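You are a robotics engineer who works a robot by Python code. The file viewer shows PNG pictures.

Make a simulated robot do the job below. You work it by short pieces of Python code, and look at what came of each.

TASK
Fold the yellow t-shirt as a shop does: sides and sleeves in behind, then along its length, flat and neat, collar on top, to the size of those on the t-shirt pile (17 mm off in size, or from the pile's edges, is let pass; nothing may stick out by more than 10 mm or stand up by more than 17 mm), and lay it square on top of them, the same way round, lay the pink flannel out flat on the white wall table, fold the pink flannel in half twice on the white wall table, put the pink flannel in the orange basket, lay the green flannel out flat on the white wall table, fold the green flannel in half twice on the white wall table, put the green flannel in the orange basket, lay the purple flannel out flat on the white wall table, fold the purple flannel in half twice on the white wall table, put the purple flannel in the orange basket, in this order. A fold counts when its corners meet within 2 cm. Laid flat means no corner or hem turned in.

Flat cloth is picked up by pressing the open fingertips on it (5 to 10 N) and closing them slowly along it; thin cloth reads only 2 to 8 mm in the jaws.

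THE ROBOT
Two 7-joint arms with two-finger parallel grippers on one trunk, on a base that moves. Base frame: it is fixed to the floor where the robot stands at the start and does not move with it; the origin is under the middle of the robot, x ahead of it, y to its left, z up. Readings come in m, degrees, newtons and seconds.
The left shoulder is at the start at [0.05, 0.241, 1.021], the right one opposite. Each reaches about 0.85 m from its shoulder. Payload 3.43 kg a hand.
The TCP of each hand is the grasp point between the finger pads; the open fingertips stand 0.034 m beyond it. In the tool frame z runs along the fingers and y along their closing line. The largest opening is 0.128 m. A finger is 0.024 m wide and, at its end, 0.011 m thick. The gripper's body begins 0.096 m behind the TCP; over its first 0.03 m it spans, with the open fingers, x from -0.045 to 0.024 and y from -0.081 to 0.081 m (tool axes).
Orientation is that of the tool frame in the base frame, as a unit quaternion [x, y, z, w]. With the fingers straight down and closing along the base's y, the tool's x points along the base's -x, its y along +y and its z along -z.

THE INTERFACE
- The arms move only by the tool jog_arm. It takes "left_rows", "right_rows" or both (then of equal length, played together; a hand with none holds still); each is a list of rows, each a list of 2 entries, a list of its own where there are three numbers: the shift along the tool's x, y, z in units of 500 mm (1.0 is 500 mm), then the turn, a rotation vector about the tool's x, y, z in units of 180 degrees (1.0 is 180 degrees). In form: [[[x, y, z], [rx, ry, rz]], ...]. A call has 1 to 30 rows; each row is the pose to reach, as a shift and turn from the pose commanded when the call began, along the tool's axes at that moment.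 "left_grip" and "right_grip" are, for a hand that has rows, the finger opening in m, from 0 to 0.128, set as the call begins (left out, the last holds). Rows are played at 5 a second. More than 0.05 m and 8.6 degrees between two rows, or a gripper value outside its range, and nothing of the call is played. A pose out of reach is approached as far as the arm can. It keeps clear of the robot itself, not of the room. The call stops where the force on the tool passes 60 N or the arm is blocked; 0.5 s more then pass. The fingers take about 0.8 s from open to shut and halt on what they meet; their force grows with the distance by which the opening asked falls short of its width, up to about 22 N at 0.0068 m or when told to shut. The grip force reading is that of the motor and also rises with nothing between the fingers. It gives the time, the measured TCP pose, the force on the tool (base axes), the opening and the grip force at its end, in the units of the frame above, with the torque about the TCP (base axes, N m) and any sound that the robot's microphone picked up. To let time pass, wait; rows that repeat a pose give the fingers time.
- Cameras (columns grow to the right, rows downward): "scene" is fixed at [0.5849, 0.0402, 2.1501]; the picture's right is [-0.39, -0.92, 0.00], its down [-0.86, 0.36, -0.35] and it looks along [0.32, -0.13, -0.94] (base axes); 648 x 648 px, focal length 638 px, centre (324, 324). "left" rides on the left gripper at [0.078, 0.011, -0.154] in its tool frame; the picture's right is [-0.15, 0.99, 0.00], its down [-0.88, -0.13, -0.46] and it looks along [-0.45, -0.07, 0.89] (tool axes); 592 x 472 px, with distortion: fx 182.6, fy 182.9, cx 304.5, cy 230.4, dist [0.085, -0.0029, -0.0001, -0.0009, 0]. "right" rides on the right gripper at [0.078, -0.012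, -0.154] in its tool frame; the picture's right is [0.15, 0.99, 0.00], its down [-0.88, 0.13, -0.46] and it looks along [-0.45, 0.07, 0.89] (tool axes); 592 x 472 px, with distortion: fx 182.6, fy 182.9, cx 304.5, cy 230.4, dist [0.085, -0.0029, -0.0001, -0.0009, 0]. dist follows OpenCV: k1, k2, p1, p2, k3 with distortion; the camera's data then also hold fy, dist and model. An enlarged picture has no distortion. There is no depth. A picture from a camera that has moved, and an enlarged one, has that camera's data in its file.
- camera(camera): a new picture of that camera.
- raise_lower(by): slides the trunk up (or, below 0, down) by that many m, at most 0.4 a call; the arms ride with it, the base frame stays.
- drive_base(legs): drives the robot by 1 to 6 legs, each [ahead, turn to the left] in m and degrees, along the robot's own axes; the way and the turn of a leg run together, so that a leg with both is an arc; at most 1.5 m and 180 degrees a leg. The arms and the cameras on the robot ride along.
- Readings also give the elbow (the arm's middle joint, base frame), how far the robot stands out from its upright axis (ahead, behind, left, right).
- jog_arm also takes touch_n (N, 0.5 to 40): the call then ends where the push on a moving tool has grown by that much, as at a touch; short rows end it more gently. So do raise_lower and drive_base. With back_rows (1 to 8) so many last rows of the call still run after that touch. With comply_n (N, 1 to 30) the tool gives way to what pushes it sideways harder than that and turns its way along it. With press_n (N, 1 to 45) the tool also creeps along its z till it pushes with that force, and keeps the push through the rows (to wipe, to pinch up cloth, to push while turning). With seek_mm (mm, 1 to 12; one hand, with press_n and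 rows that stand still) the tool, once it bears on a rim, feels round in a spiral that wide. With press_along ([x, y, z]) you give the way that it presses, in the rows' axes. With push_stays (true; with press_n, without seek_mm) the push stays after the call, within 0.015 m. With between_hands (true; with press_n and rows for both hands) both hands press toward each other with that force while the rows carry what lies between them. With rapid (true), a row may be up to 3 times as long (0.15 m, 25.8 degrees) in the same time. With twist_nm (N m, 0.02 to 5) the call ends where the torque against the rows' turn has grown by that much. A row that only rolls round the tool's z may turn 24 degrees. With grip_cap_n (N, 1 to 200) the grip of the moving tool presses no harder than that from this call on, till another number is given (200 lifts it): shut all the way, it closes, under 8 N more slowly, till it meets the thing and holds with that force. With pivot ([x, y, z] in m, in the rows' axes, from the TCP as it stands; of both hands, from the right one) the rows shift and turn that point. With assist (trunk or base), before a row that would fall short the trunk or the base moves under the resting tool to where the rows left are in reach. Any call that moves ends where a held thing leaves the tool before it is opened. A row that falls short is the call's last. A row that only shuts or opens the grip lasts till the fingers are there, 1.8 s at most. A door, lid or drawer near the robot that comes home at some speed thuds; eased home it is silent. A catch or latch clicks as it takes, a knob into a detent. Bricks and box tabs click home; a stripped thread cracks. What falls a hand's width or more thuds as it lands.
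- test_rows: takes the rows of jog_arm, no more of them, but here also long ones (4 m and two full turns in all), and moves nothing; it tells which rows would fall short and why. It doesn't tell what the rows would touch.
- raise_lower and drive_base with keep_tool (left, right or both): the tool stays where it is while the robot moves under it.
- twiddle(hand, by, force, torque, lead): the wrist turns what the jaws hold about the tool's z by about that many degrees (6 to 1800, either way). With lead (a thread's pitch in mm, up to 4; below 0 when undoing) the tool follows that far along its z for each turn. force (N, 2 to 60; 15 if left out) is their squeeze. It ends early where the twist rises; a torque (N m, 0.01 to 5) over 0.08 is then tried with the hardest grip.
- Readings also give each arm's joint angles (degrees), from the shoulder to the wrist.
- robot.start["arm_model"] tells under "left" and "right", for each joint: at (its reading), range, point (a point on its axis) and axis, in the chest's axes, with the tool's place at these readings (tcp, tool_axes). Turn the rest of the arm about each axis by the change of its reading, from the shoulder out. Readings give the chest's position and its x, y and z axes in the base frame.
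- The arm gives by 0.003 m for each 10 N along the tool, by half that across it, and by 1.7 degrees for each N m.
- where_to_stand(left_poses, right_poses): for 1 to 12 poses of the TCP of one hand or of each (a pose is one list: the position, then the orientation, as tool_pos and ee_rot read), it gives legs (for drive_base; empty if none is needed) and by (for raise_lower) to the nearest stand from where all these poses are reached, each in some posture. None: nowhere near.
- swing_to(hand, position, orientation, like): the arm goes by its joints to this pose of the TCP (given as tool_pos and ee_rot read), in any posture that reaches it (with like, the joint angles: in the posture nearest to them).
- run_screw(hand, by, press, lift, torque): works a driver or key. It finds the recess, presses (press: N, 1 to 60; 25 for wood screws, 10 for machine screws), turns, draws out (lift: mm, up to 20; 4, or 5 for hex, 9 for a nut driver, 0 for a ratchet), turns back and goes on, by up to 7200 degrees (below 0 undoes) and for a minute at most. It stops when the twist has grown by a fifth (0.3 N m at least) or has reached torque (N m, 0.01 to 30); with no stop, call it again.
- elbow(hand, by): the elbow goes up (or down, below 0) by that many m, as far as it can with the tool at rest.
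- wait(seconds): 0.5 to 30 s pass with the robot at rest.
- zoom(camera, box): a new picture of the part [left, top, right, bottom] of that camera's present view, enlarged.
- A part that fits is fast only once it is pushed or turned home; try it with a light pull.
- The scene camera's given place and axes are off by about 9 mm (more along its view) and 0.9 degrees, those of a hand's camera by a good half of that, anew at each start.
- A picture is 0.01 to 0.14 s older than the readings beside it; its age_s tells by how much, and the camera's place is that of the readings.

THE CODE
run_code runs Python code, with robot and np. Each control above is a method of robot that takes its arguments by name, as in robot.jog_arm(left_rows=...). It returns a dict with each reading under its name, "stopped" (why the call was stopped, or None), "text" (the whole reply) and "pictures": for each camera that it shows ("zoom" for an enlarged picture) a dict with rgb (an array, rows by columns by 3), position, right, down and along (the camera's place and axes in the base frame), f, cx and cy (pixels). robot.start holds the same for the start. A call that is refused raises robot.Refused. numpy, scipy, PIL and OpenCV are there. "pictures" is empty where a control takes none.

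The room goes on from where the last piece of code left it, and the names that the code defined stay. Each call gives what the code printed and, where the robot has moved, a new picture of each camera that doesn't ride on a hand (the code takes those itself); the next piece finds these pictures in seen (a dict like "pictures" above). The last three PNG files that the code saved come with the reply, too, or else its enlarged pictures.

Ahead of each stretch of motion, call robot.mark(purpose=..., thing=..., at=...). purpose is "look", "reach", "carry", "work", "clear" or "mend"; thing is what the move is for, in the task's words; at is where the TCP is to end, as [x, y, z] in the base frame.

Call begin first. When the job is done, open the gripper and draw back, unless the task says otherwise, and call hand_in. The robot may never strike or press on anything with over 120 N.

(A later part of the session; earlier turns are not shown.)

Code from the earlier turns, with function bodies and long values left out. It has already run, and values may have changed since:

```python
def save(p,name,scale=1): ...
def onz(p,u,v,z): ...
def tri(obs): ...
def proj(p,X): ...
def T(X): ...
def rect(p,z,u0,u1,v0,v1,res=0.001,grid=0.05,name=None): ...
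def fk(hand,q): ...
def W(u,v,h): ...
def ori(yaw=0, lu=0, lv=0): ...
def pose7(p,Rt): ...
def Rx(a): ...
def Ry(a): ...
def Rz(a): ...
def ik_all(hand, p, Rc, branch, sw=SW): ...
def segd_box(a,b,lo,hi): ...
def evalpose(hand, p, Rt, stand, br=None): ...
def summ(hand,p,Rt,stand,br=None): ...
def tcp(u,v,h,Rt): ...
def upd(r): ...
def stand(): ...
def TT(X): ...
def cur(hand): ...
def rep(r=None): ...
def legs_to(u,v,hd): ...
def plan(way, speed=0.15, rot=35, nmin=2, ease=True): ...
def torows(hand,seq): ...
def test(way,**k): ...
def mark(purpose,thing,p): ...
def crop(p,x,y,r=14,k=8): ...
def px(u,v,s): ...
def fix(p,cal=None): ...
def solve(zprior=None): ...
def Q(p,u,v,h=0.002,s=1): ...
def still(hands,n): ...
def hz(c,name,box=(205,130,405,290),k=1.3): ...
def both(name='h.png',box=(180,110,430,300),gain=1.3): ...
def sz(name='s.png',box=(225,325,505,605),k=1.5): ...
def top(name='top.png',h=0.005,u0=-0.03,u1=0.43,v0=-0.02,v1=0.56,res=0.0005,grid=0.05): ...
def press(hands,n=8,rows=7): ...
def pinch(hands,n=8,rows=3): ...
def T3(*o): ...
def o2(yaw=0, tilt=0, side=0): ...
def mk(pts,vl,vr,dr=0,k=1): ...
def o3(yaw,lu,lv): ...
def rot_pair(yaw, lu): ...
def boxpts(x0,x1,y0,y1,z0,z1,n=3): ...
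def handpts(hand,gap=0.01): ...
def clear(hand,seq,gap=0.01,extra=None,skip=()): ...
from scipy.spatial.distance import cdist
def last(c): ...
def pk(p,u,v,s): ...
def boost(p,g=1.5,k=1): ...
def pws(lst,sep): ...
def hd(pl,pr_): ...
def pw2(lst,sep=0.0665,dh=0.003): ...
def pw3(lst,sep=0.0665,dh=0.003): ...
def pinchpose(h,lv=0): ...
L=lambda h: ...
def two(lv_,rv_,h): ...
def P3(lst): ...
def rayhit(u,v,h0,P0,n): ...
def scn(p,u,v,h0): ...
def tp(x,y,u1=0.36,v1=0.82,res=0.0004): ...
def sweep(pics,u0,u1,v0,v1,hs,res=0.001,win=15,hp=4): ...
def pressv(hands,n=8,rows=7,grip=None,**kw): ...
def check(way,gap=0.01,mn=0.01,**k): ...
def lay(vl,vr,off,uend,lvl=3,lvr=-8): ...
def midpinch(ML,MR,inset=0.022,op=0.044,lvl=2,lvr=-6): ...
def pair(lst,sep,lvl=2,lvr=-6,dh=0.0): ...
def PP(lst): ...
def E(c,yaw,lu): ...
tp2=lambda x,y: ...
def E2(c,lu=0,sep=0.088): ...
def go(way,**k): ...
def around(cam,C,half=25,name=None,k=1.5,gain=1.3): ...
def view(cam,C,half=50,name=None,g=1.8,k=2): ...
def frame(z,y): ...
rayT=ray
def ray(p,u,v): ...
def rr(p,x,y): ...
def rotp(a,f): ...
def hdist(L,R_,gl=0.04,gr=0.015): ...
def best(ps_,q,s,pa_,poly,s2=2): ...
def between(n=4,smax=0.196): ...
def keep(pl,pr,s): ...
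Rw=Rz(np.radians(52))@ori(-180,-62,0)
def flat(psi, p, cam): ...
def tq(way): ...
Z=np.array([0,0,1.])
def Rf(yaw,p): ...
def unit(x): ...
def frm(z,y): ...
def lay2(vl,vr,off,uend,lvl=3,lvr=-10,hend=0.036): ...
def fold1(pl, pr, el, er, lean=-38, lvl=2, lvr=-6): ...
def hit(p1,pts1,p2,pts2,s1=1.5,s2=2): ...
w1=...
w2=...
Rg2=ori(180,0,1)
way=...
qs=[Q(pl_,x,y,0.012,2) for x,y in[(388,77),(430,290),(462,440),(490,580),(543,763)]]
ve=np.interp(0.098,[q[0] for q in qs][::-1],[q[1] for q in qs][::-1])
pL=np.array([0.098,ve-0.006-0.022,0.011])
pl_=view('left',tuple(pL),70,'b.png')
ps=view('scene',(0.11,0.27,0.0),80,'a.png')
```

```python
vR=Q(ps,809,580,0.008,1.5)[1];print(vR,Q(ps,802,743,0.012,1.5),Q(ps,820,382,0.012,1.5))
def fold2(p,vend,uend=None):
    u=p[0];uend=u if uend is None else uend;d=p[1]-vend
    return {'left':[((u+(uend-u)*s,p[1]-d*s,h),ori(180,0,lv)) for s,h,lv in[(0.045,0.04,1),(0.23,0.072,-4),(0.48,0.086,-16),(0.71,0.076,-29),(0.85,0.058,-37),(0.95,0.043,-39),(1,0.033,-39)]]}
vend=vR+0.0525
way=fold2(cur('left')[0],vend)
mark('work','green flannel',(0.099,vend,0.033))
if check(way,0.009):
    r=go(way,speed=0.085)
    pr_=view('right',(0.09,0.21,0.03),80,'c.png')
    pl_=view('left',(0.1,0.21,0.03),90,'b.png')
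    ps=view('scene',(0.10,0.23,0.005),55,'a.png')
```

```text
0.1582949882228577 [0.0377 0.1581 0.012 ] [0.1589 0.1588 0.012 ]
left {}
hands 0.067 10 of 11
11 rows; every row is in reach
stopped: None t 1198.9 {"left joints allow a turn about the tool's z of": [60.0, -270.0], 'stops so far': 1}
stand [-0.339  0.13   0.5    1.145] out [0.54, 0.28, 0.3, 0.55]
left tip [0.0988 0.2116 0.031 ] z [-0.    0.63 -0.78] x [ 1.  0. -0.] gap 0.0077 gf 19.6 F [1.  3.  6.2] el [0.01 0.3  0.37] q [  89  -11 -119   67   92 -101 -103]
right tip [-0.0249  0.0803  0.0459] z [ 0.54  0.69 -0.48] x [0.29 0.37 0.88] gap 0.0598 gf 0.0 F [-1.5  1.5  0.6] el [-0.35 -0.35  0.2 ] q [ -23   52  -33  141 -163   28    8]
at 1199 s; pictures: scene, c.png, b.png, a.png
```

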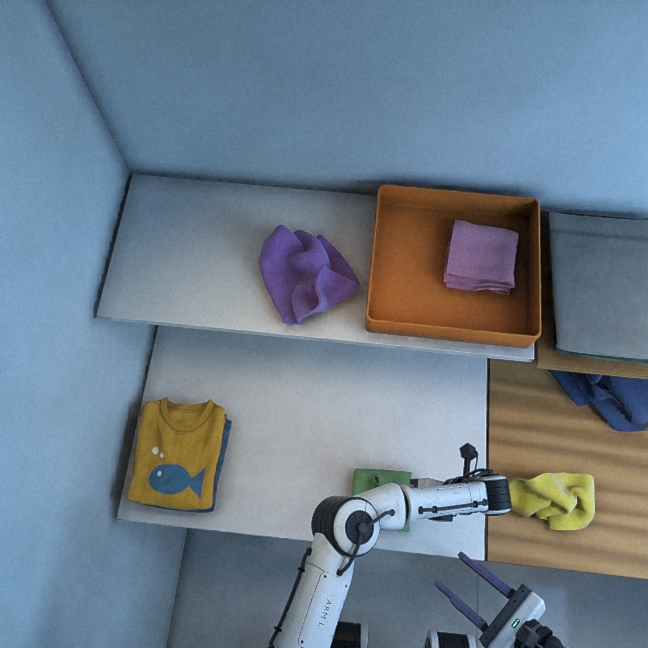

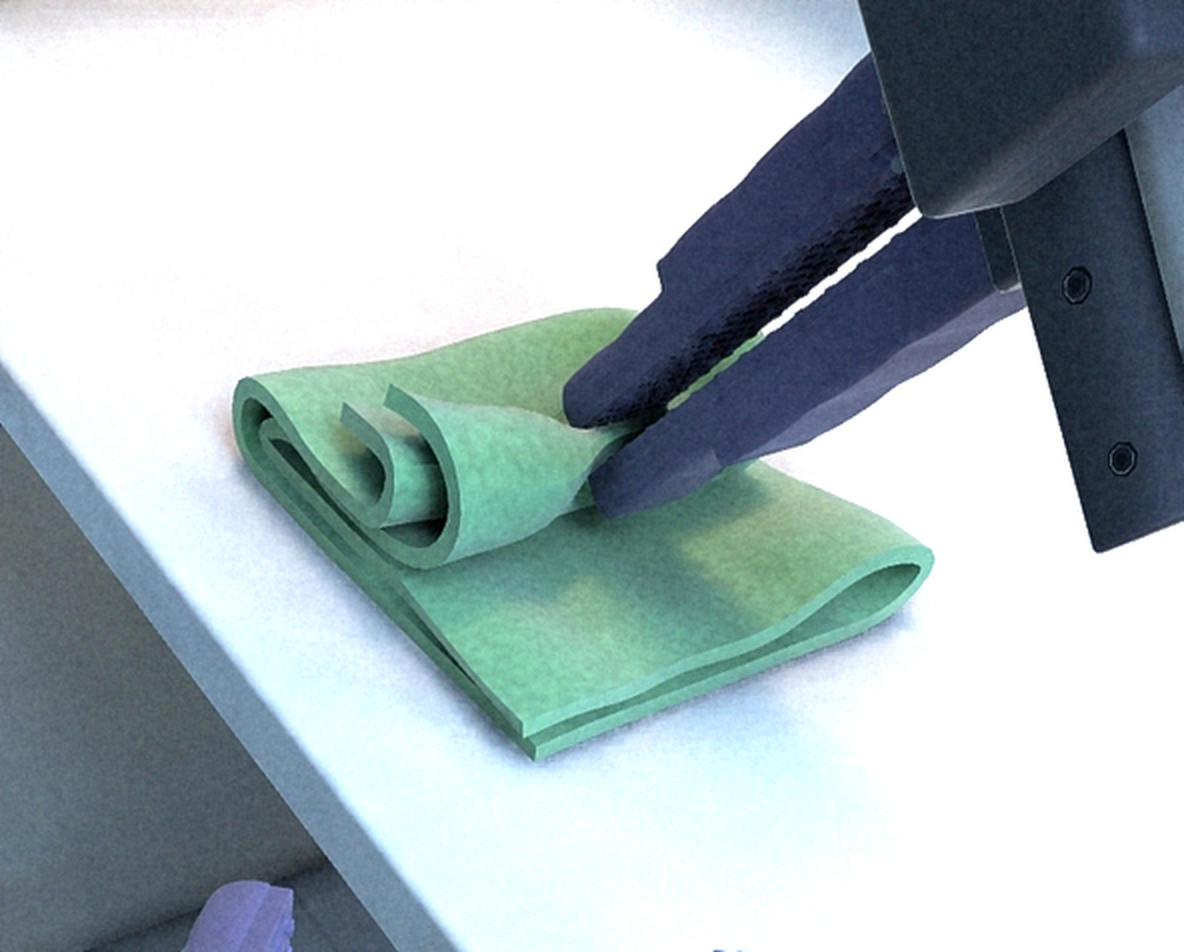

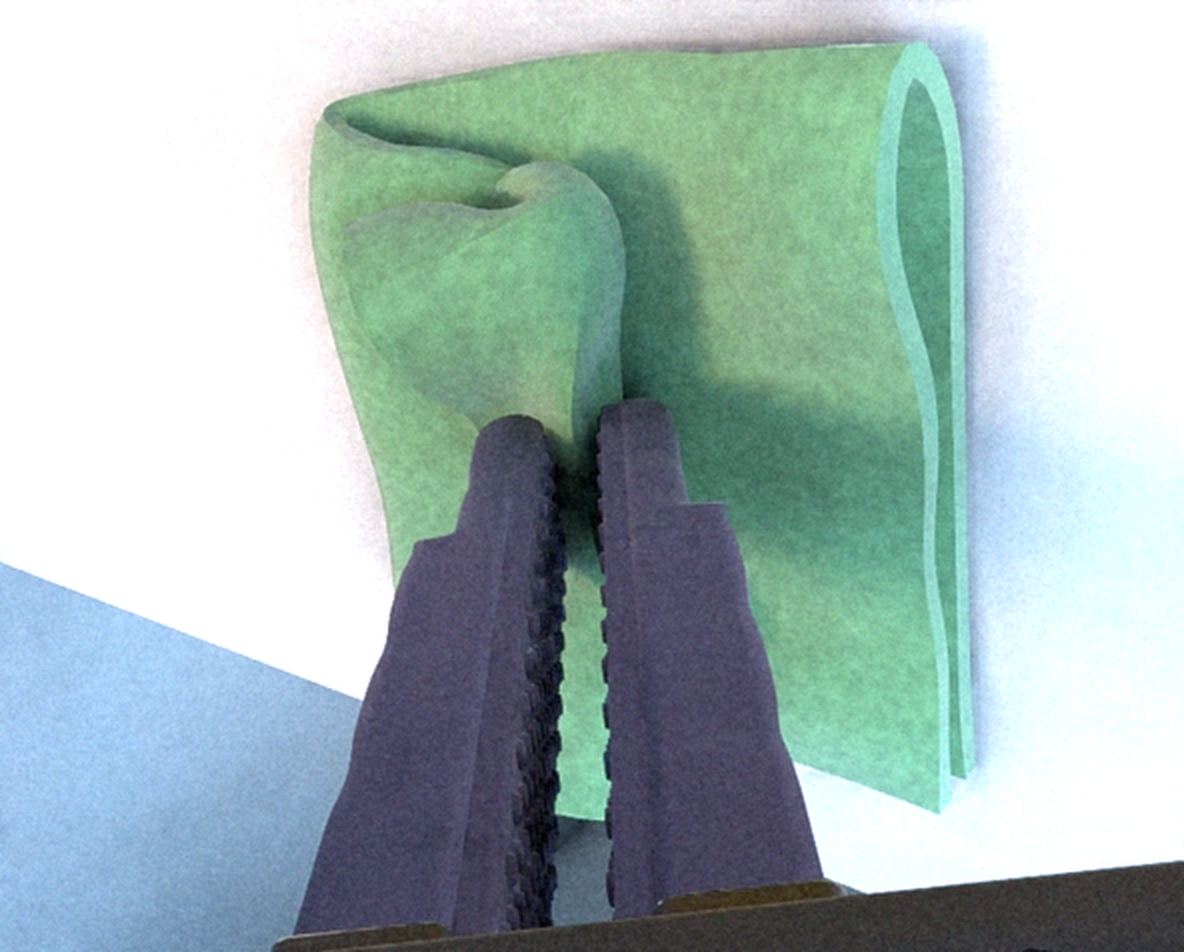

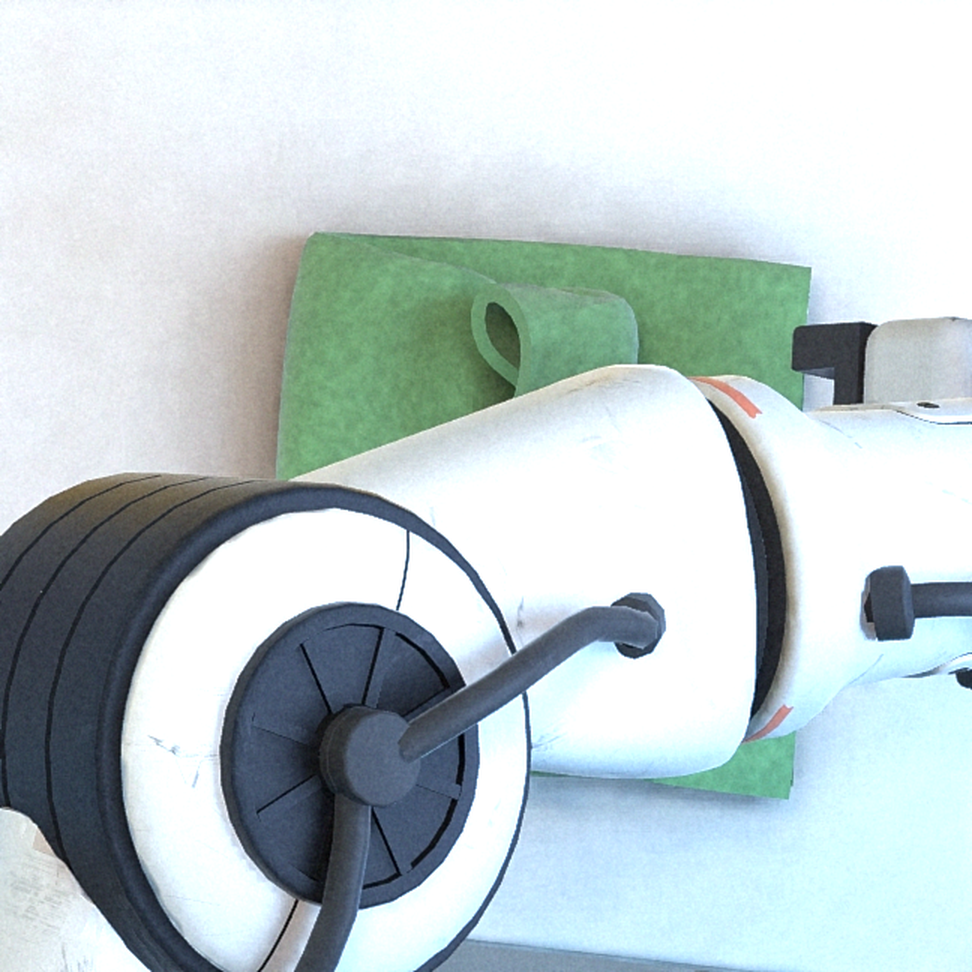

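```python
print('fold',Q(ps,312,237,0.015,1.5),Q(ps,287,330,0.015,1.5),Q(ps,277,470,0.015,1.5),'end',Q(ps,811,267,0.012,1.5),Q(ps,789,798,0.012,1.5))
o,d=rayT(pr_,234,415,2);print([np.round(o+d*(u-o[0])/d[0],4) for u in(0.036,0.04)])
```

```text
fold [0.1542 0.2798 0.015 ] [0.1317 0.2838 0.015 ] [0.0989 0.2832 0.015 ] end [0.1603 0.1594 0.012 ] [0.0378 0.1576 0.012 ]
[array([0.036 , 0.2863, 0.0119]), array([0.04  , 0.2945, 0.0066])]
at 1199 s; pictures: none, as the robot has not moved
```

```python
r=go({'left':[((0.0995,0.2072,0.032),ori(180,0,-39))]},speed=0.02,quiet=True)
mark('clear','green flannel',(0.0995,0.12,0.06))
lv=-39
r=go({'left':[((0.0995,0.2065,0.034),ori(180,0,lv)),((0.0995,0.203,0.036),ori(180,0,lv+1)),((0.0995,0.178,0.038),ori(180,0,lv+6)),((0.0995,0.138,0.042),ori(180,0,lv+16)),((0.0995,0.12,0.06),ori(180,0,lv+22))]},speed=[0.008,0.015,0.06,0.08,0.08],grip={'left':0.022})
pr_=view('right',(0.09,0.21,0.02),80,'c.png')
pl_=view('left',(0.1,0.21,0.02),90,'b.png')
ps=view('scene',(0.10,0.23,0.005),55,'a.png')
```

```text
stopped: None t 1202.7 {"left joints allow a turn about the tool's z of": [70.0, -280.0], 'stops so far': 1}
stand [-0.339  0.13   0.5    1.144] out [0.54, 0.28, 0.3, 0.55]
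left tip [0.0996 0.12   0.0604] z [ 0.    0.3  -0.96] x [1. 0. 0.] gap 0.0218 gf 0.0 F [2.7 3.  2.9] el [0.02 0.32 0.4 ] q [  94   -7 -108   73   95  -91 -102]
right tip [-0.0249  0.0803  0.0458] z [ 0.54  0.7  -0.47] x [0.29 0.37 0.88] gap 0.0598 gf 0.0 F [-1.9  0.8  0.9] el [-0.35 -0.35  0.2 ] q [ -23   52  -33  141 -163   28    8]
at 1203 s; pictures: scene, c.png, b.png, a.png
```

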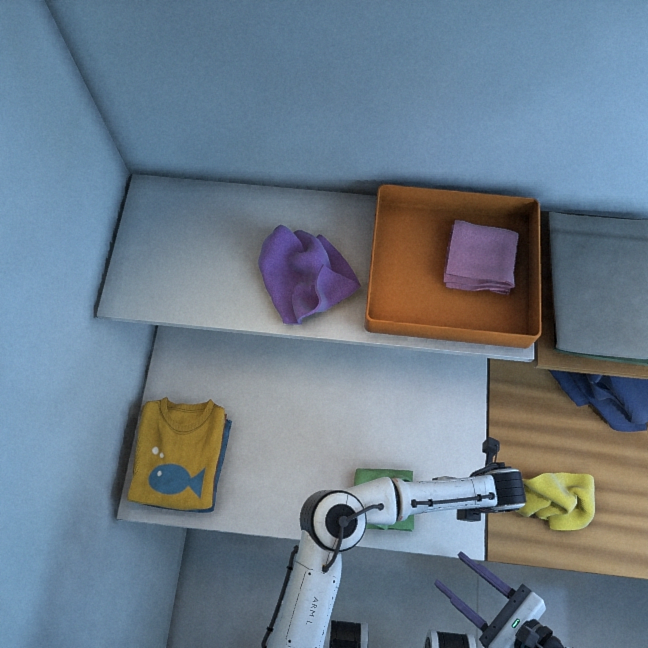

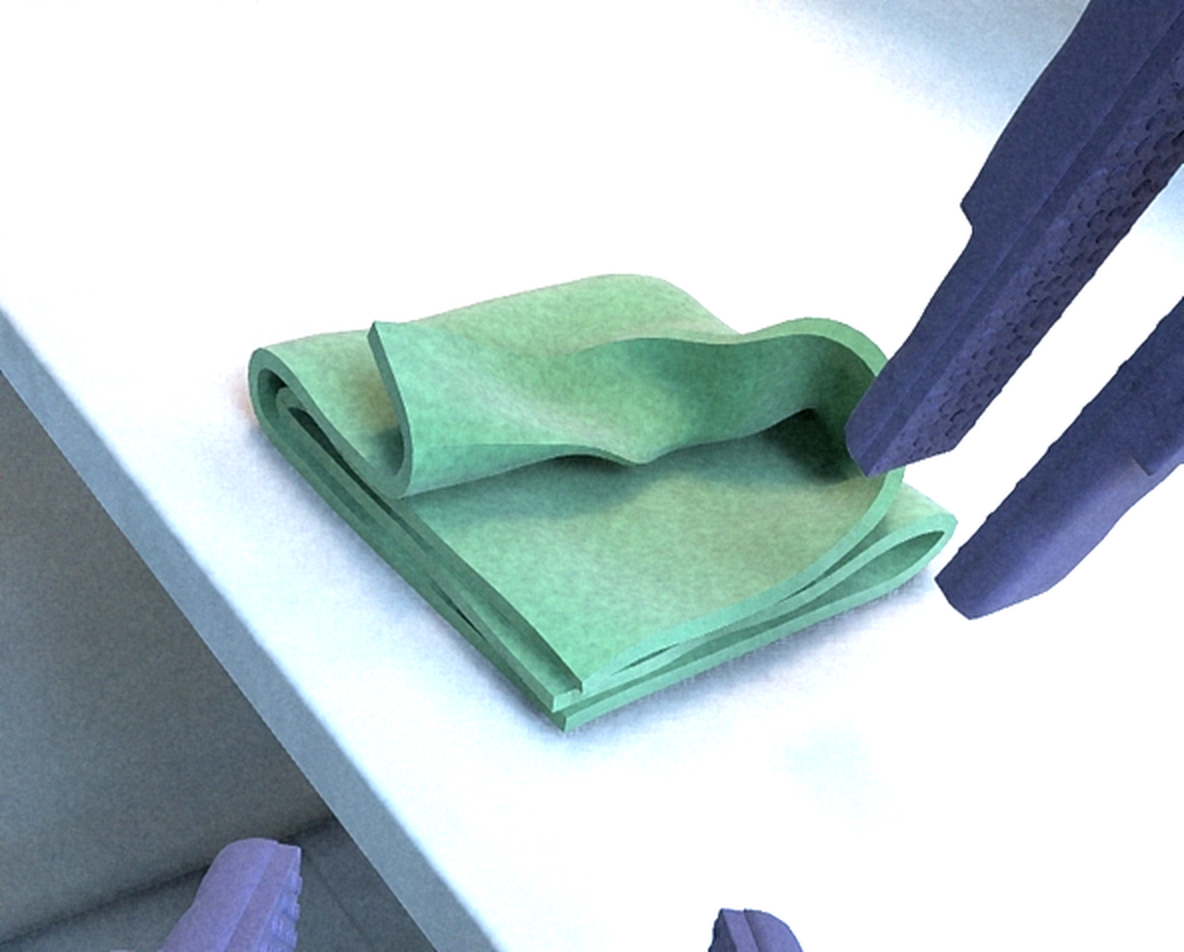

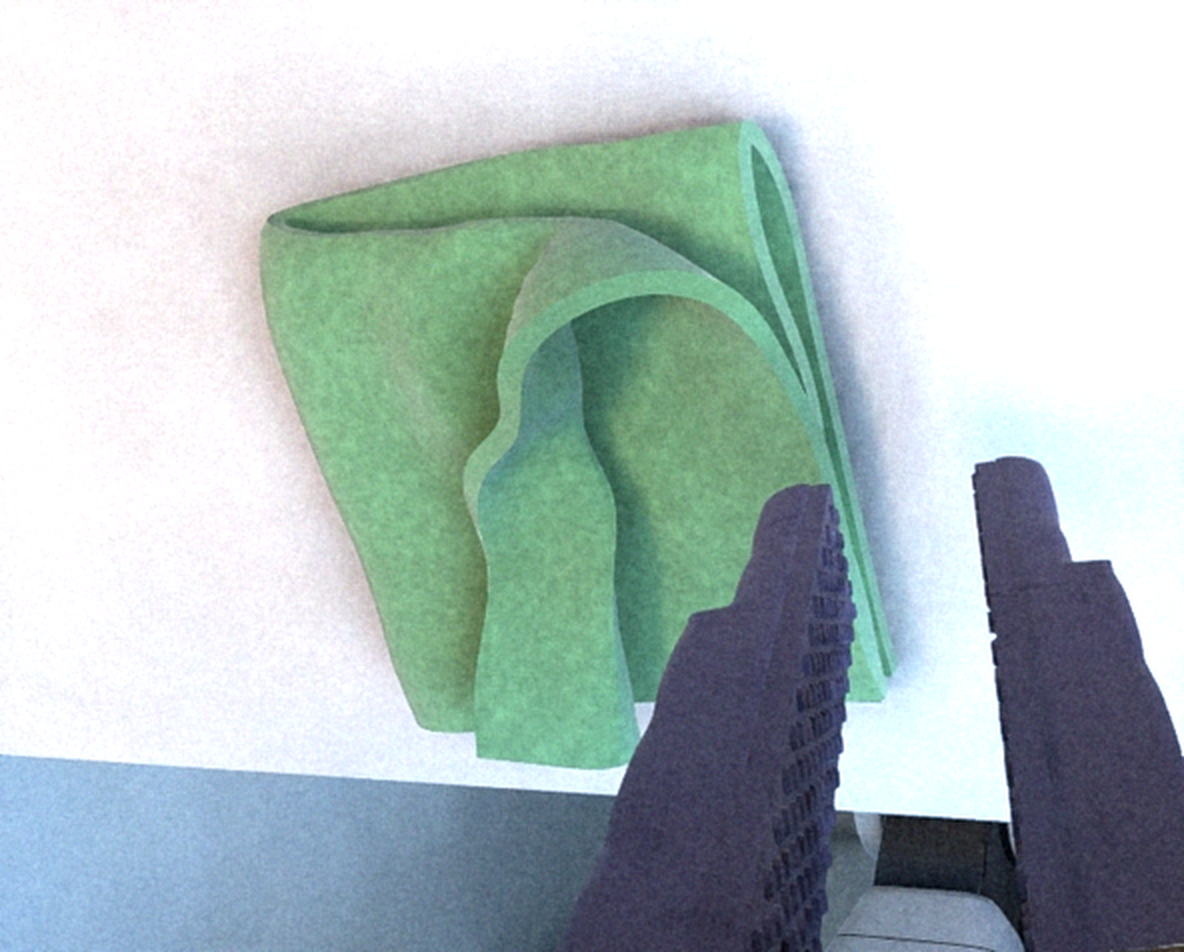

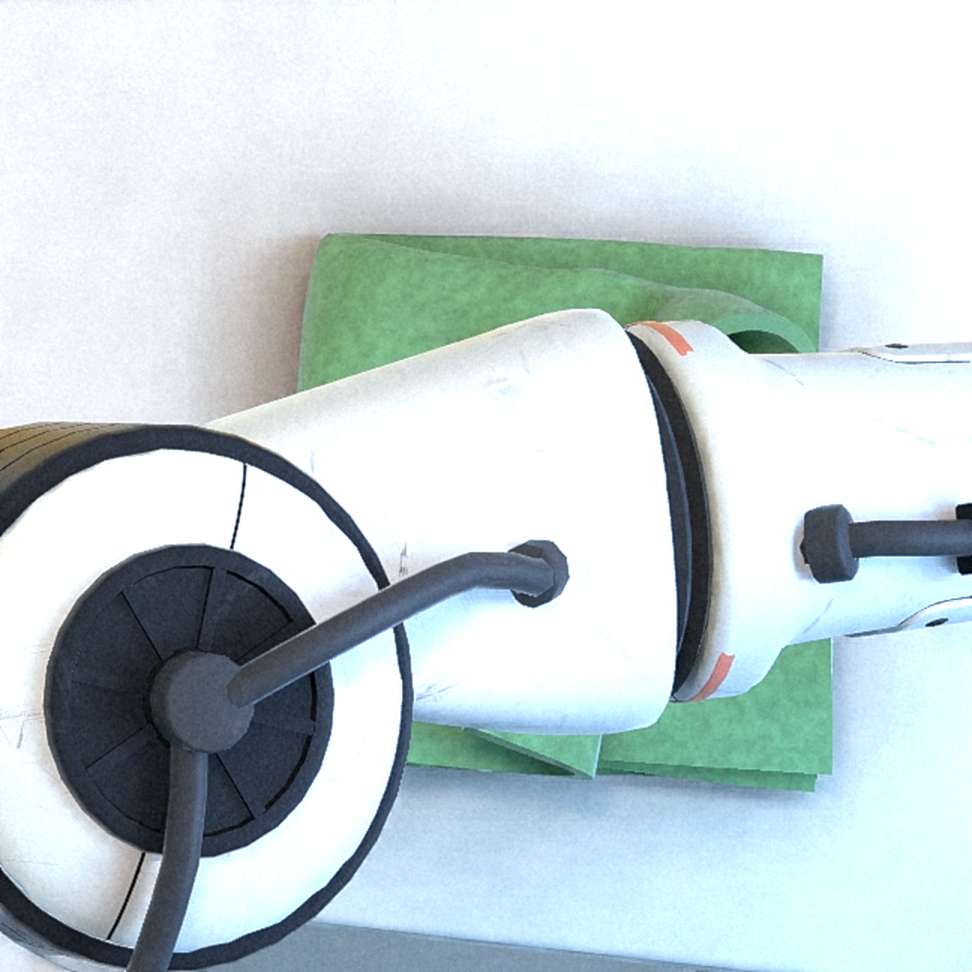

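```python
print('corner',T3(pk(pr_,377,323,2),pk(pl_,477,757,2)))
hit(pl_,[(482,660),(488,560),(470,480),(505,400),(530,330),(660,280)],pr_,[(377,323),(440,328),(500,345),(560,355),(640,340),(740,338),(810,322),(860,345),(895,400)],2,2)
print('root near',T3(pk(pr_,400,495,2),pk(ps,596,778,1.5)))
print('L1..3',Q(ps,815,791,0.012,1.5),Q(ps,832,774,0.017,1.5),'fold',Q(ps,300,385,0.015,1.5),Q(ps,325,237,0.015,1.5),'far right',Q(ps,822,256,0.012,1.5))
```

```text
corner (array([0.0441, 0.2367, 0.0478]), [0.0, 0.0])
(482, 660) (array([0.0664, 0.2306, 0.0432]), [0.0, 0.0])
(488, 560) (array([0.0881, 0.2241, 0.0392]), [0.0, 0.0])
(470, 480) (array([0.1057, 0.2224, 0.0392]), [0.0002, 0.0002])
(505, 400) (array([0.1247, 0.1996, 0.05  ]), [0.0001, 0.0001])
(530, 330) (array([0.137 , 0.1893, 0.0512]), [0.0, 0.0])
(660, 280) (array([0.1409, 0.1698, 0.0437]), [0.0031, 0.0031])
root near (array([0.0346, 0.2051, 0.0289]), [0.002, 0.002])
L1..3 [0.04   0.1517 0.012 ] [0.0438 0.1485 0.017 ] fold [0.1192 0.2796 0.015 ] [0.1546 0.2767 0.015 ] far right [0.1631 0.1569 0.012 ]
at 1203 s; pictures: none, as the robot has not moved
```

```python
mark('mend','green flannel',(0.07,0.17,0.027))
way={'left':[((0.085,0.18,0.075),ori(180,0,-8)),((0.071,0.245,0.066),ori(180,0,0)),((0.07,0.255,0.045),ori(180,0,3)),((0.07,0.252,0.0295),ori(180,0,3)),((0.069,0.225,0.0275),ori(180,0,3)),((0.068,0.195,0.026),ori(180,0,2)),((0.068,0.175,0.0255),ori(180,0,0)),((0.072,0.172,0.055),ori(180,0,0))]}
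if check(way,0.0):
    r=go(way,speed=[0.12,0.12,0.07,0.05,0.05,0.05,0.05,0.07],grip={'left':0.0})
    pr_=view('right',(0.09,0.21,0.02),80,'c.png')
    pl_=view('left',(0.09,0.2,0.02),90,'b.png')
    ps=view('scene',(0.10,0.23,0.005),55,'a.png')
```

```text
left {}
hands 0.102 0 of 12
12 rows; every row is in reach
stopped: None t 1207.6 {"left joints allow a turn about the tool's z of": [70.0, -270.0], 'stops so far': 1}
stand [-0.339  0.13   0.5    1.143] out [0.51, 0.28, 0.38, 0.55]
left tip [0.0717 0.1713 0.0544] z [-0. -0. -1.] x [ 1.  0. -0.] gap 0.0 gf 17.8 F [1.4 2.5 2.2] el [0.01 0.46 0.4 ] q [  93   19 -105  102   91  -76  -99]
right tip [-0.0249  0.0803  0.0458] z [ 0.54  0.7  -0.47] x [0.29 0.37 0.88] gap 0.0598 gf 0.1 F [-0.7  1.1  0.8] el [-0.35 -0.35  0.2 ] q [ -23   52  -33  141 -163   28    8]
at 1208 s; pictures: scene, c.png, b.png, a.png
```

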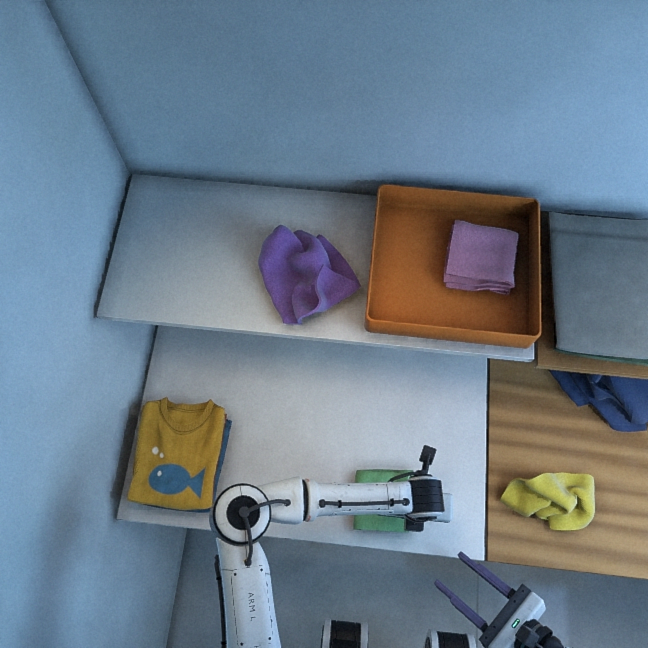

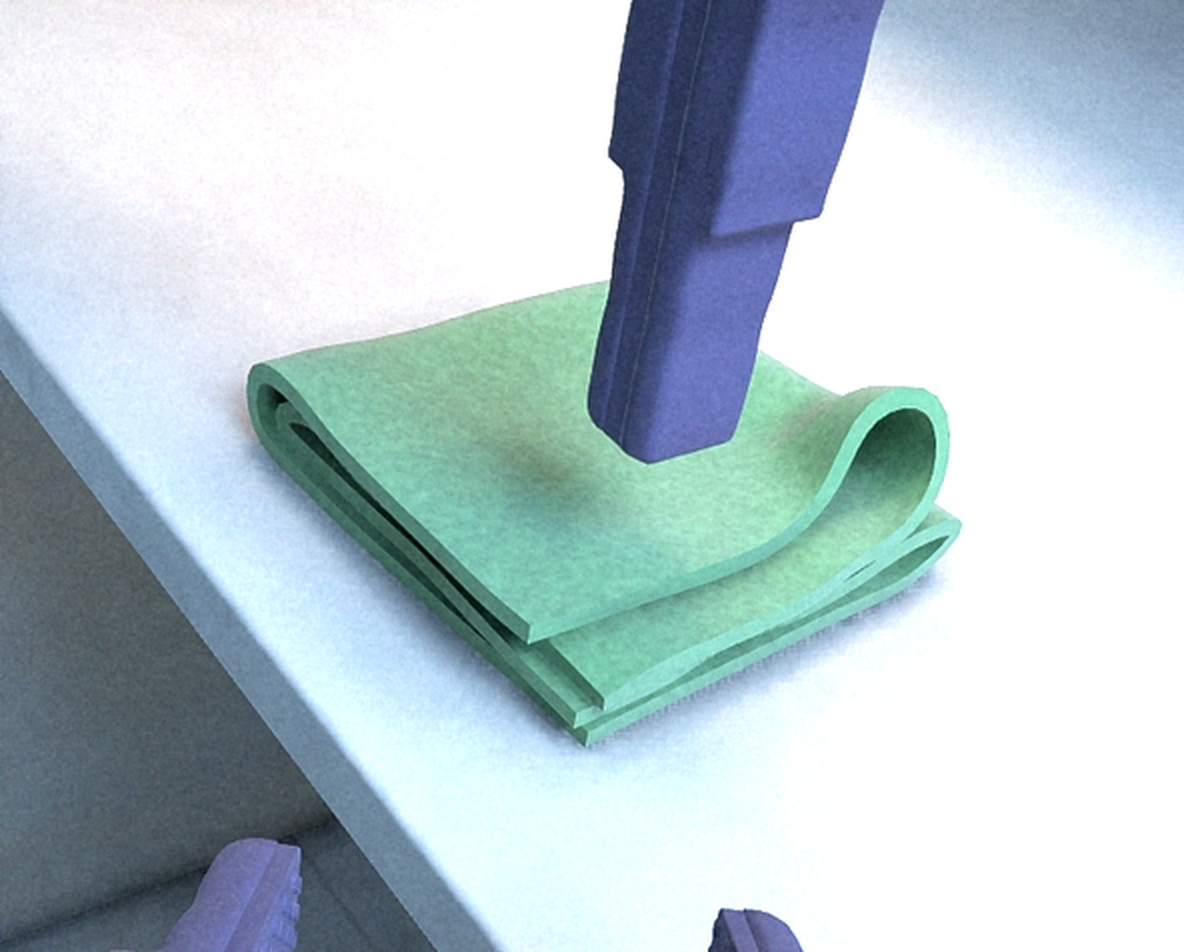

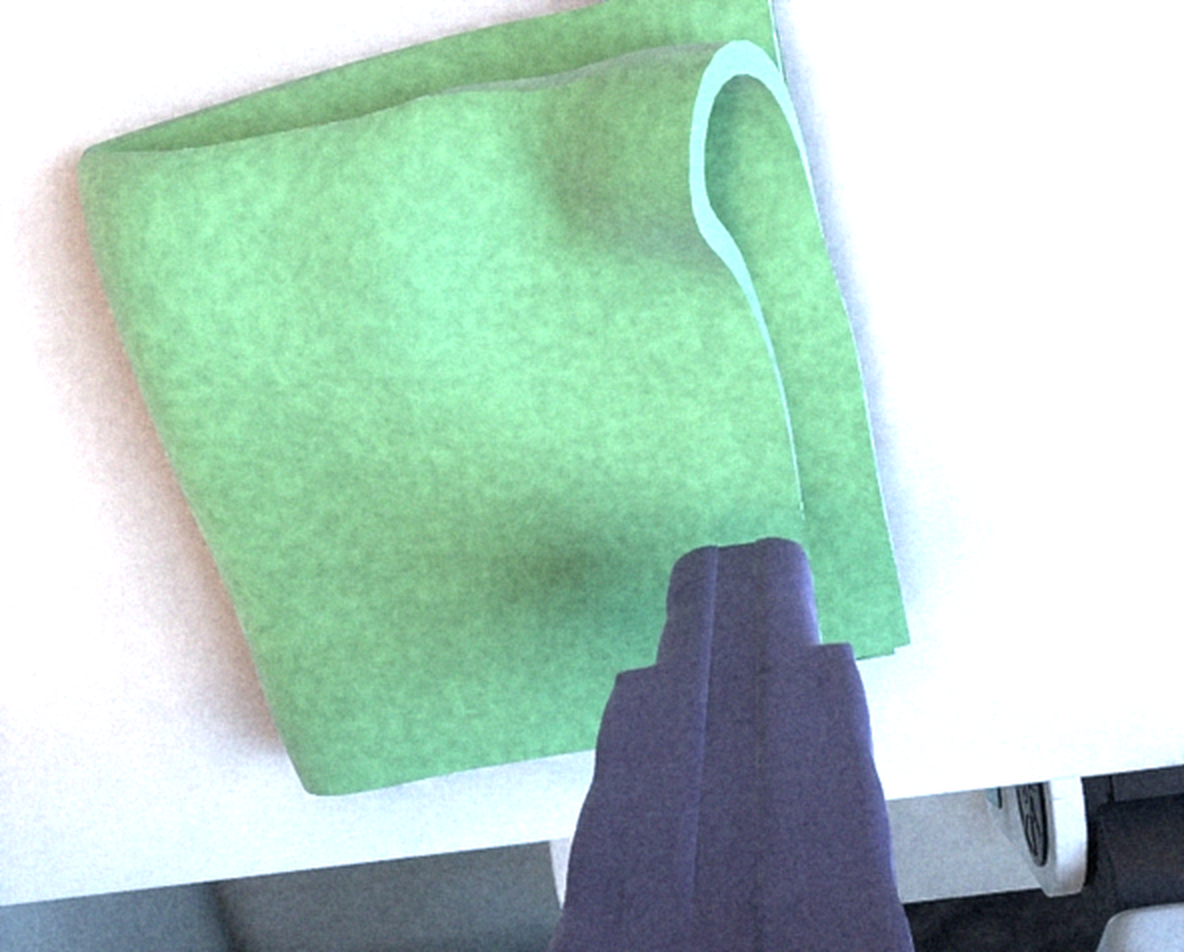

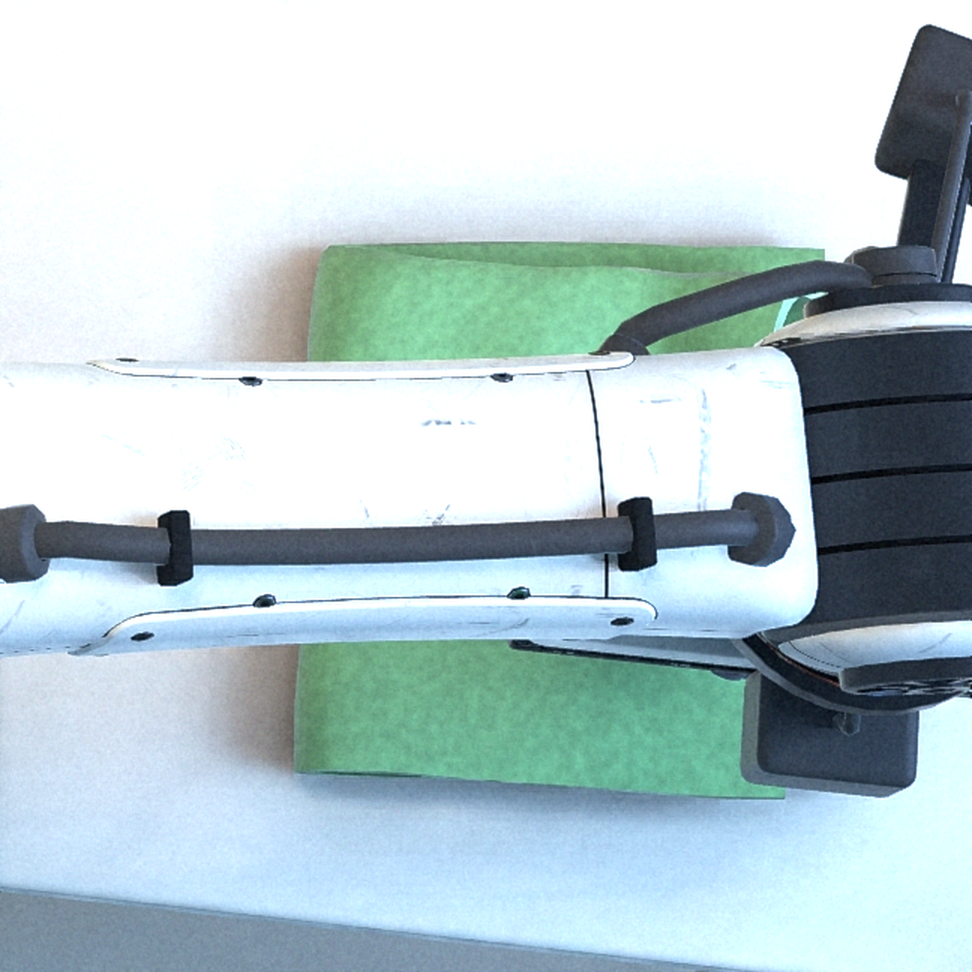

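```python
c4=T3(pk(pr_,530,628,2),pk(ps,784,798,1.5));c3=T3(pk(pr_,603,697,2),pk(pl_,910,643,2));c2=T3(pk(pr_,577,713,2),pk(pl_,895,654,2))
print(c4,c3,c2,Q(pr_,586,732,c2[0][2]-0.005,2))
print('loop top',T3(pk(pr_,905,395,2),pk(pl_,712,80,2)),'far right',Q(ps,824,249,0.012,1.5),'far left',Q(ps,326,246,0.015,1.5),'near left',Q(ps,295,772,0.015,1.5))
```

```text
(array([0.0366, 0.1605, 0.0262]), [0.0001, 0.0001]) (array([0.0464, 0.1448, 0.0168]), [0.0007, 0.0007]) (array([0.0424, 0.1475, 0.012 ]), [0.0004, 0.0004]) [0.0445 0.1465 0.007 ]
loop top (array([0.1469, 0.1702, 0.0448]), [0.004, 0.004]) far right [0.1649 0.1565 0.012 ] far left [0.1525 0.2762 0.015 ] near left [0.0312 0.2729 0.015 ]
at 1208 s; pictures: none, as the robot has not moved
```

```python
mark('work','green flannel',(0.138,0.172,0.028))
way={'left':[((0.10,0.173,0.042),ori(180,0,0)),((0.112,0.174,0.0285),ori(180,0,0)),((0.138,0.173,0.0265),ori(180,0,0)),((0.139,0.173,0.035),ori(180,0,0)),((0.125,0.2,0.06),ori(180,0,0))]}
r=go(way,speed=[0.08,0.05,0.03,0.03,0.08])
pr_=view('right',(0.09,0.21,0.02),80,'c.png')
pl_=view('left',(0.09,0.2,0.02),90,'b.png')
ps=view('scene',(0.10,0.21,0.005),55,'a.png')
```

```text
stopped: None t 1210.8 {"left joints allow a turn about the tool's z of": [60.0, -280.0], 'stops so far': 1}
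stand [-0.339  0.13   0.5    1.145] out [0.56, 0.28, 0.4, 0.55]
left tip [0.1253 0.2004 0.0599] z [-0.   -0.01 -1.  ] x [ 1.  0. -0.] gap 0.0 gf 17.3 F [2.9 1.5 3.1] el [0.   0.47 0.4 ] q [  93   22 -105   92   93  -76 -110]
right tip [-0.025   0.0804  0.0458] z [ 0.54  0.7  -0.47] x [0.29 0.37 0.88] gap 0.0598 gf 0.1 F [-0.9  1.  -0.1] el [-0.35 -0.35  0.2 ] q [ -23   52  -33  141 -163   28    8]
at 1211 s; pictures: scene, c.png, b.png, a.png
```

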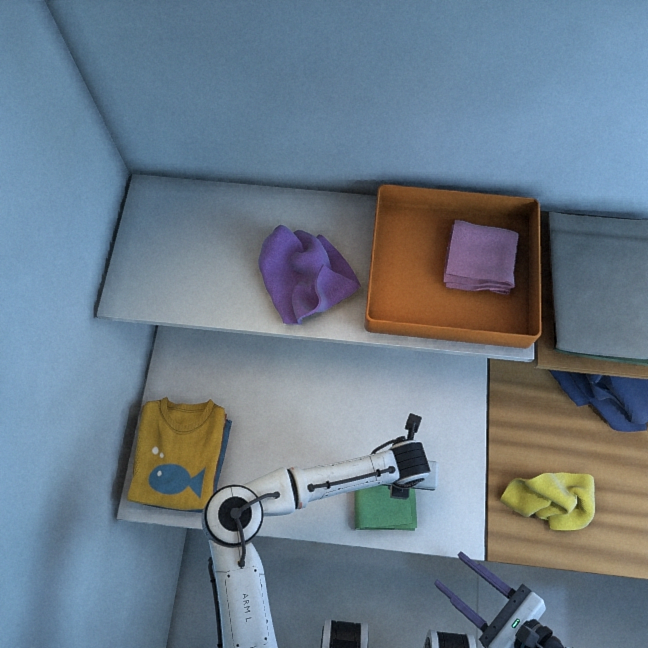

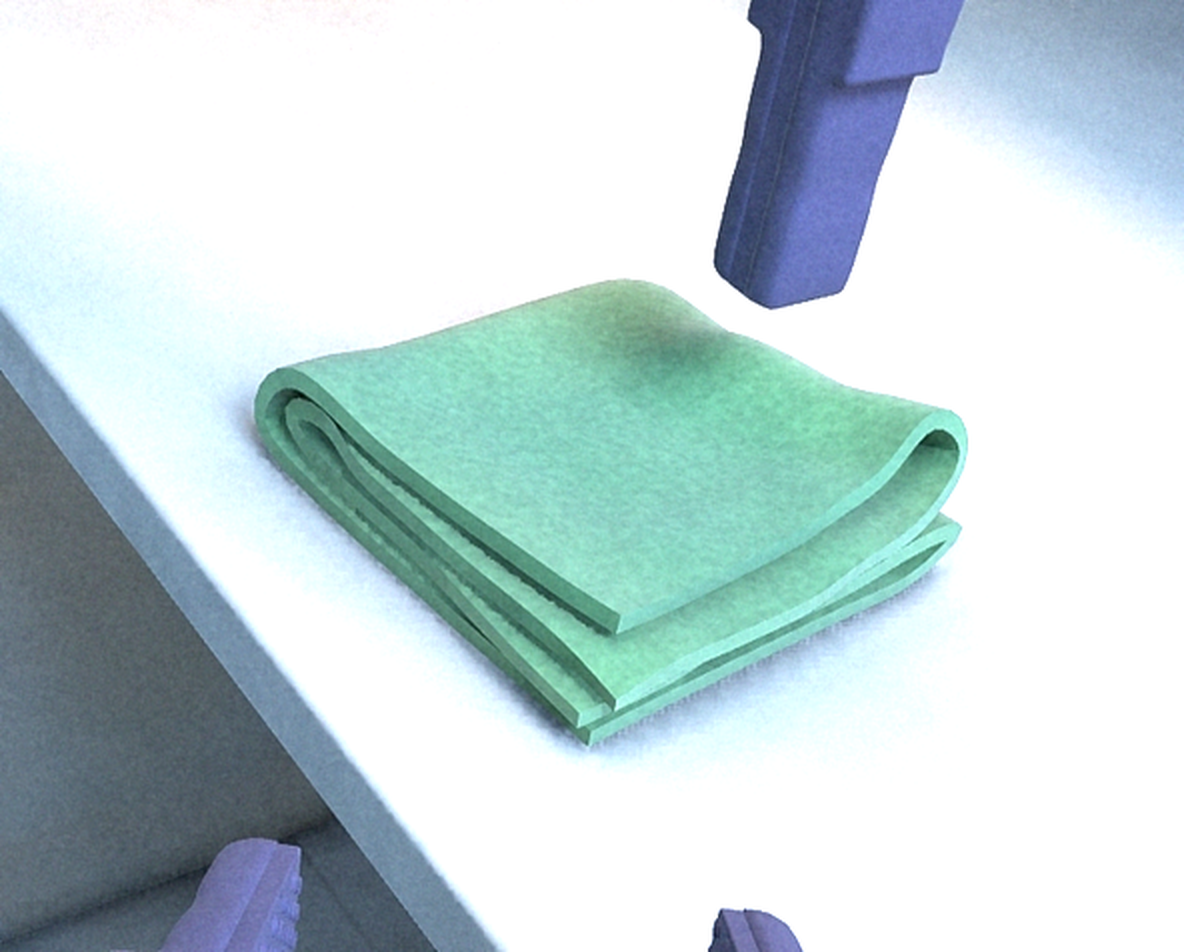

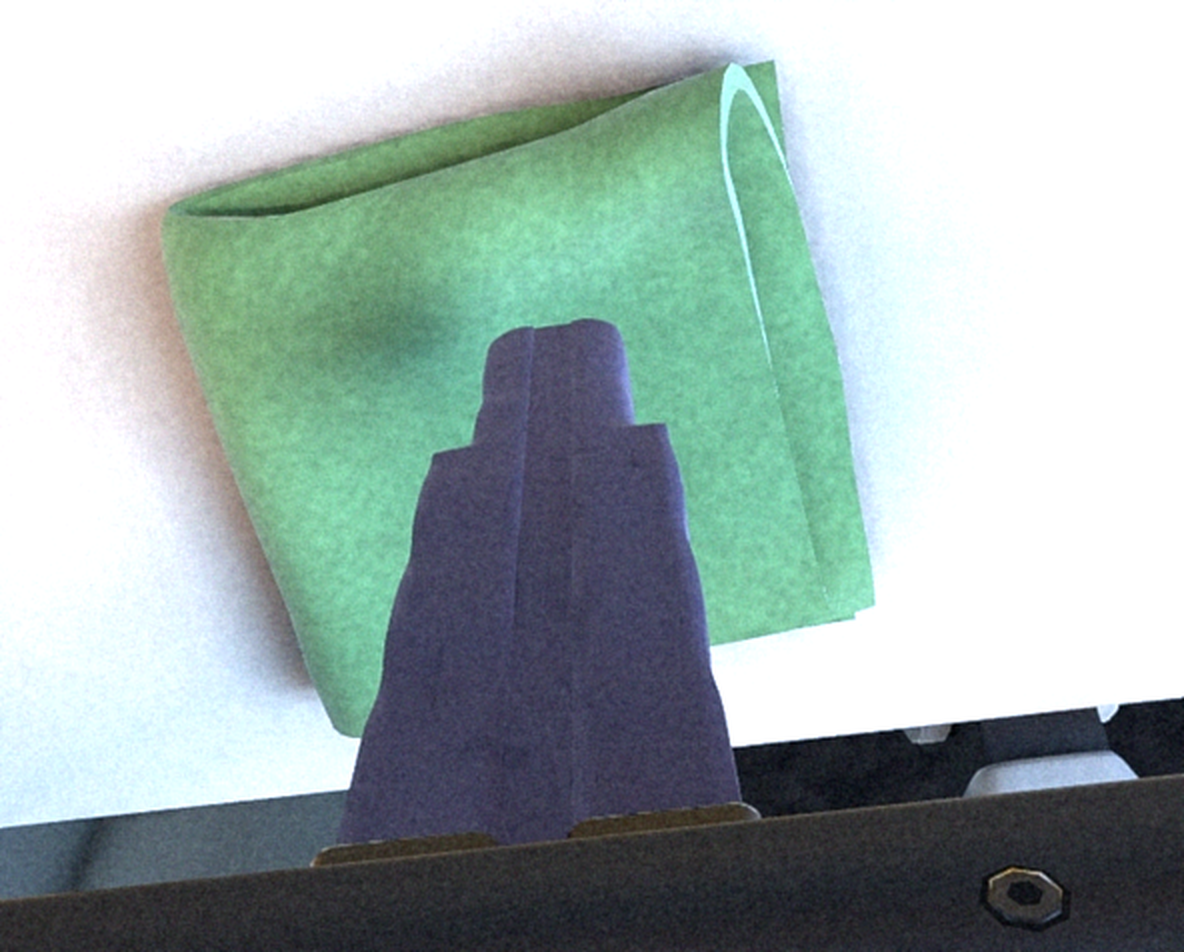

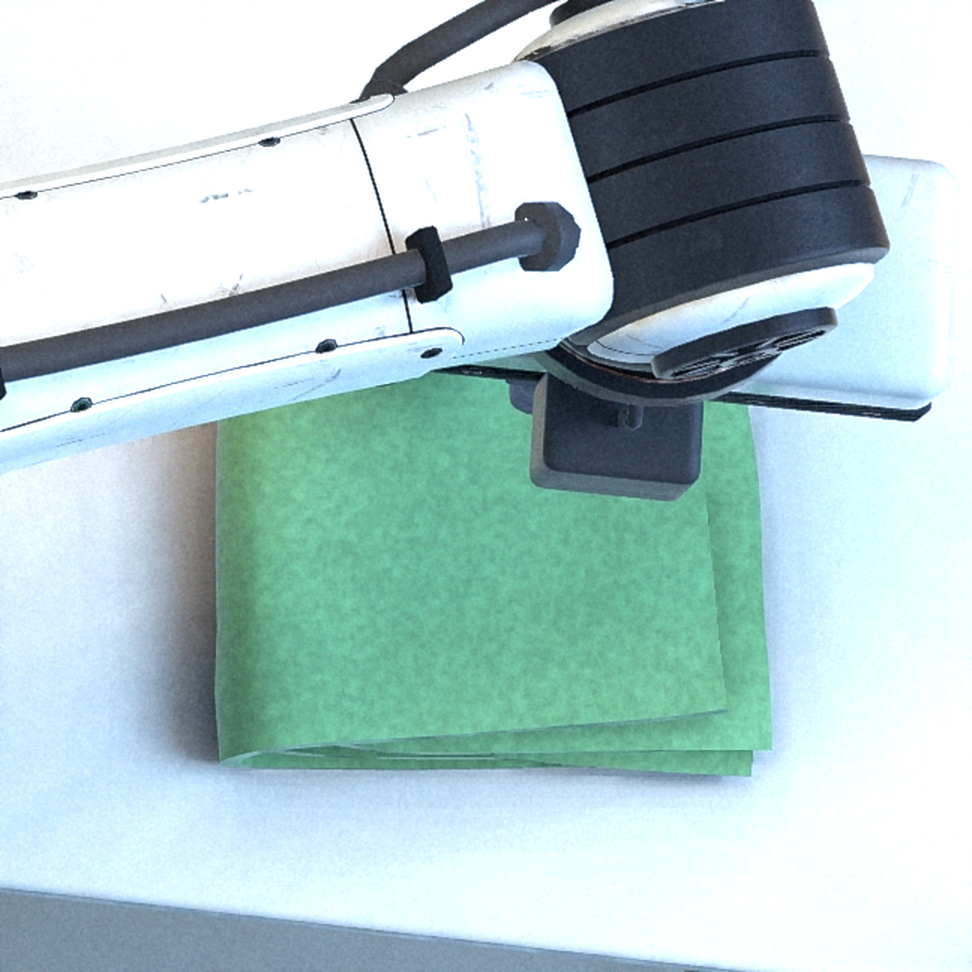

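```python
c4=T3(pk(pr_,618,618,2),pk(ps,726,711,1.5));c3=T3(pk(pr_,614,698,2),pk(ps,772,749,1.5));c2=T3(pk(pr_,579,713,2),pk(ps,751,776,1.5))
c1=Q(pr_,588,733,c2[0][2]-0.0052,2)
cs=np.array([c1,c2[0],c3[0],c4[0]]);print(cs);print(cdist(cs[:,:2],cs[:,:2]).round(4))
print('far right',Q(pl_,774,62,0.012,2),'far left',Q(pl_,165,212,0.018,2),'near left',Q(ps,220,765,0.015,1.5))
```

```text
[[0.0437 0.1451 0.0083]
 [0.0416 0.1464 0.0135]
 [0.0475 0.1428 0.0182]
 [0.0544 0.1547 0.0271]]
[[0.     0.0025 0.0044 0.0144]
 [0.0025 0.     0.0069 0.0153]
 [0.0044 0.0069 0.     0.0138]
 [0.0144 0.0153 0.0138 0.    ]]
far right [0.1658 0.1579 0.012 ] far left [0.1559 0.2729 0.018 ] near left [0.0311 0.2697 0.015 ]
at 1211 s; pictures: none, as the robot has not moved
```

```python
def xfer(Cc,Fc,psi=78,p=18,over=0.055,vC=0.135,depth=0.033,op=0.085):
    Cc=np.array([Cc[0],Cc[1],0]);e0=unit([Fc[0]-Cc[0],Fc[1]-Cc[1],0]);n0=np.array([-e0[1],e0[0],0]);a0=np.degrees(np.arctan2(e0[1],e0[0]))
    rot=psi-90-a0;M=Rz(np.radians(rot));e1=M@e0;n1=M@n0;C1_=np.array([-over,vC,0])
    Pa=Cc+0.086*e0+0.066*n0;Pb=C1_+M@(Pa-Cc)
    a=(-0.004-0.012*e1[0]+over-depth*n1[0])/e1[0]
    Lf=C1_+a*e1+depth*n1+[0,0,0.004];R_=Rf(psi,p);up=-R_[:,1]
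    return dict(Pa=Pa,Pb=Pb,ya=180+a0,yb=180+a0+rot,Lf=Lf,R=R_,up=up,e=e1,n=n1,a=a,op=op)
X_=xfer((0.043,0.1455),(0.166,0.158));print({k:np.round(v,3) for k,v in X_.items() if k!='R'})
def cen(X_,d): return X_['Lf']+np.array(d)+X_['op']/2*X_['up']
Rx_=X_['R'];n=X_['n'];e=X_['e']
pre=cen(X_,-0.075*n+[-0.004,0,-0.04])
wayA={'left':[(X_['Pa']+0.045*Z,ori(X_['ya']-2,0,0)),(X_['Pa']+0.035*Z,ori(X_['ya'],0,0)),(X_['Pa']+0.026*Z,ori(X_['ya'],0,0))],
      'right':[(np.array([-0.035,0.08,0.04]),Rz(np.radians(60))@Ry(np.radians(26))@Rx(np.radians(-60))@flat(0,0,-1)),(pre+[-0.008,0,0.02],Rz(np.radians(72))@Ry(np.radians(21))@Rx(np.radians(-22))@flat(0,0,-1)),(pre,Rx_)]}
wayG={'right':[(cen(X_,-0.04*n+[0.002,0,-0.046]),Rx_),(cen(X_,[0.004,0,-0.046]),Rx_),(cen(X_,[0.002,0,-0.03]),Rx_),(cen(X_,[0,0,-0.018]),Rx_),(cen(X_,[0,0,0.001]),Rx_)]}
full={'left':wayA['left']+[(X_['Pb']+0.02*Z,ori(X_['yb'],0,0))]*6,'right':wayA['right']+[wayA['right'][-1]]+wayG['right']}
check(full,0.085,mn=-1)
def tabclear(way,gap):
    pl=plan(way)['right'];X=handpts('right',gap);out={}
    for k,v in X.items():
        best=1
        for p,R_ in pl:
            P=p+v@R_.T
            lo=np.array([0,-1,-0.02]);hi=np.array([0.6,0.77,0.003])
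            best=min(best,np.linalg.norm(np.maximum(np.maximum(lo-P,P-hi),0),axis=1).min())
        out[k]=round(best,4)
    return out
print(tabclear(full,0.085))
```

```text
{'Pa': array([0.122, 0.22 , 0.   ]), 'Pb': array([0.043, 0.182, 0.   ]), 'ya': np.float64(185.803), 'yb': np.float64(168.0), 'Lf': array([-0.016,  0.16 ,  0.004]), 'up': array([0.064, 0.302, 0.951]), 'e': array([ 0.978, -0.208,  0.   ]), 'n': array([0.208, 0.978, 0.   ]), 'a': np.float64(0.033), 'op': np.float64(0.085)}
left {}
right {'table': (-0.039, 'body', 18)}
hands 0.016 21 of 22
22 rows; every row is in reach
*** NOT OK
{'fing': np.float64(0.004), 'body': np.float64(0.0149), 'cam': np.float64(0.0425), 'wrist': np.float64(0.0362)}
at 1211 s; pictures: scene
```

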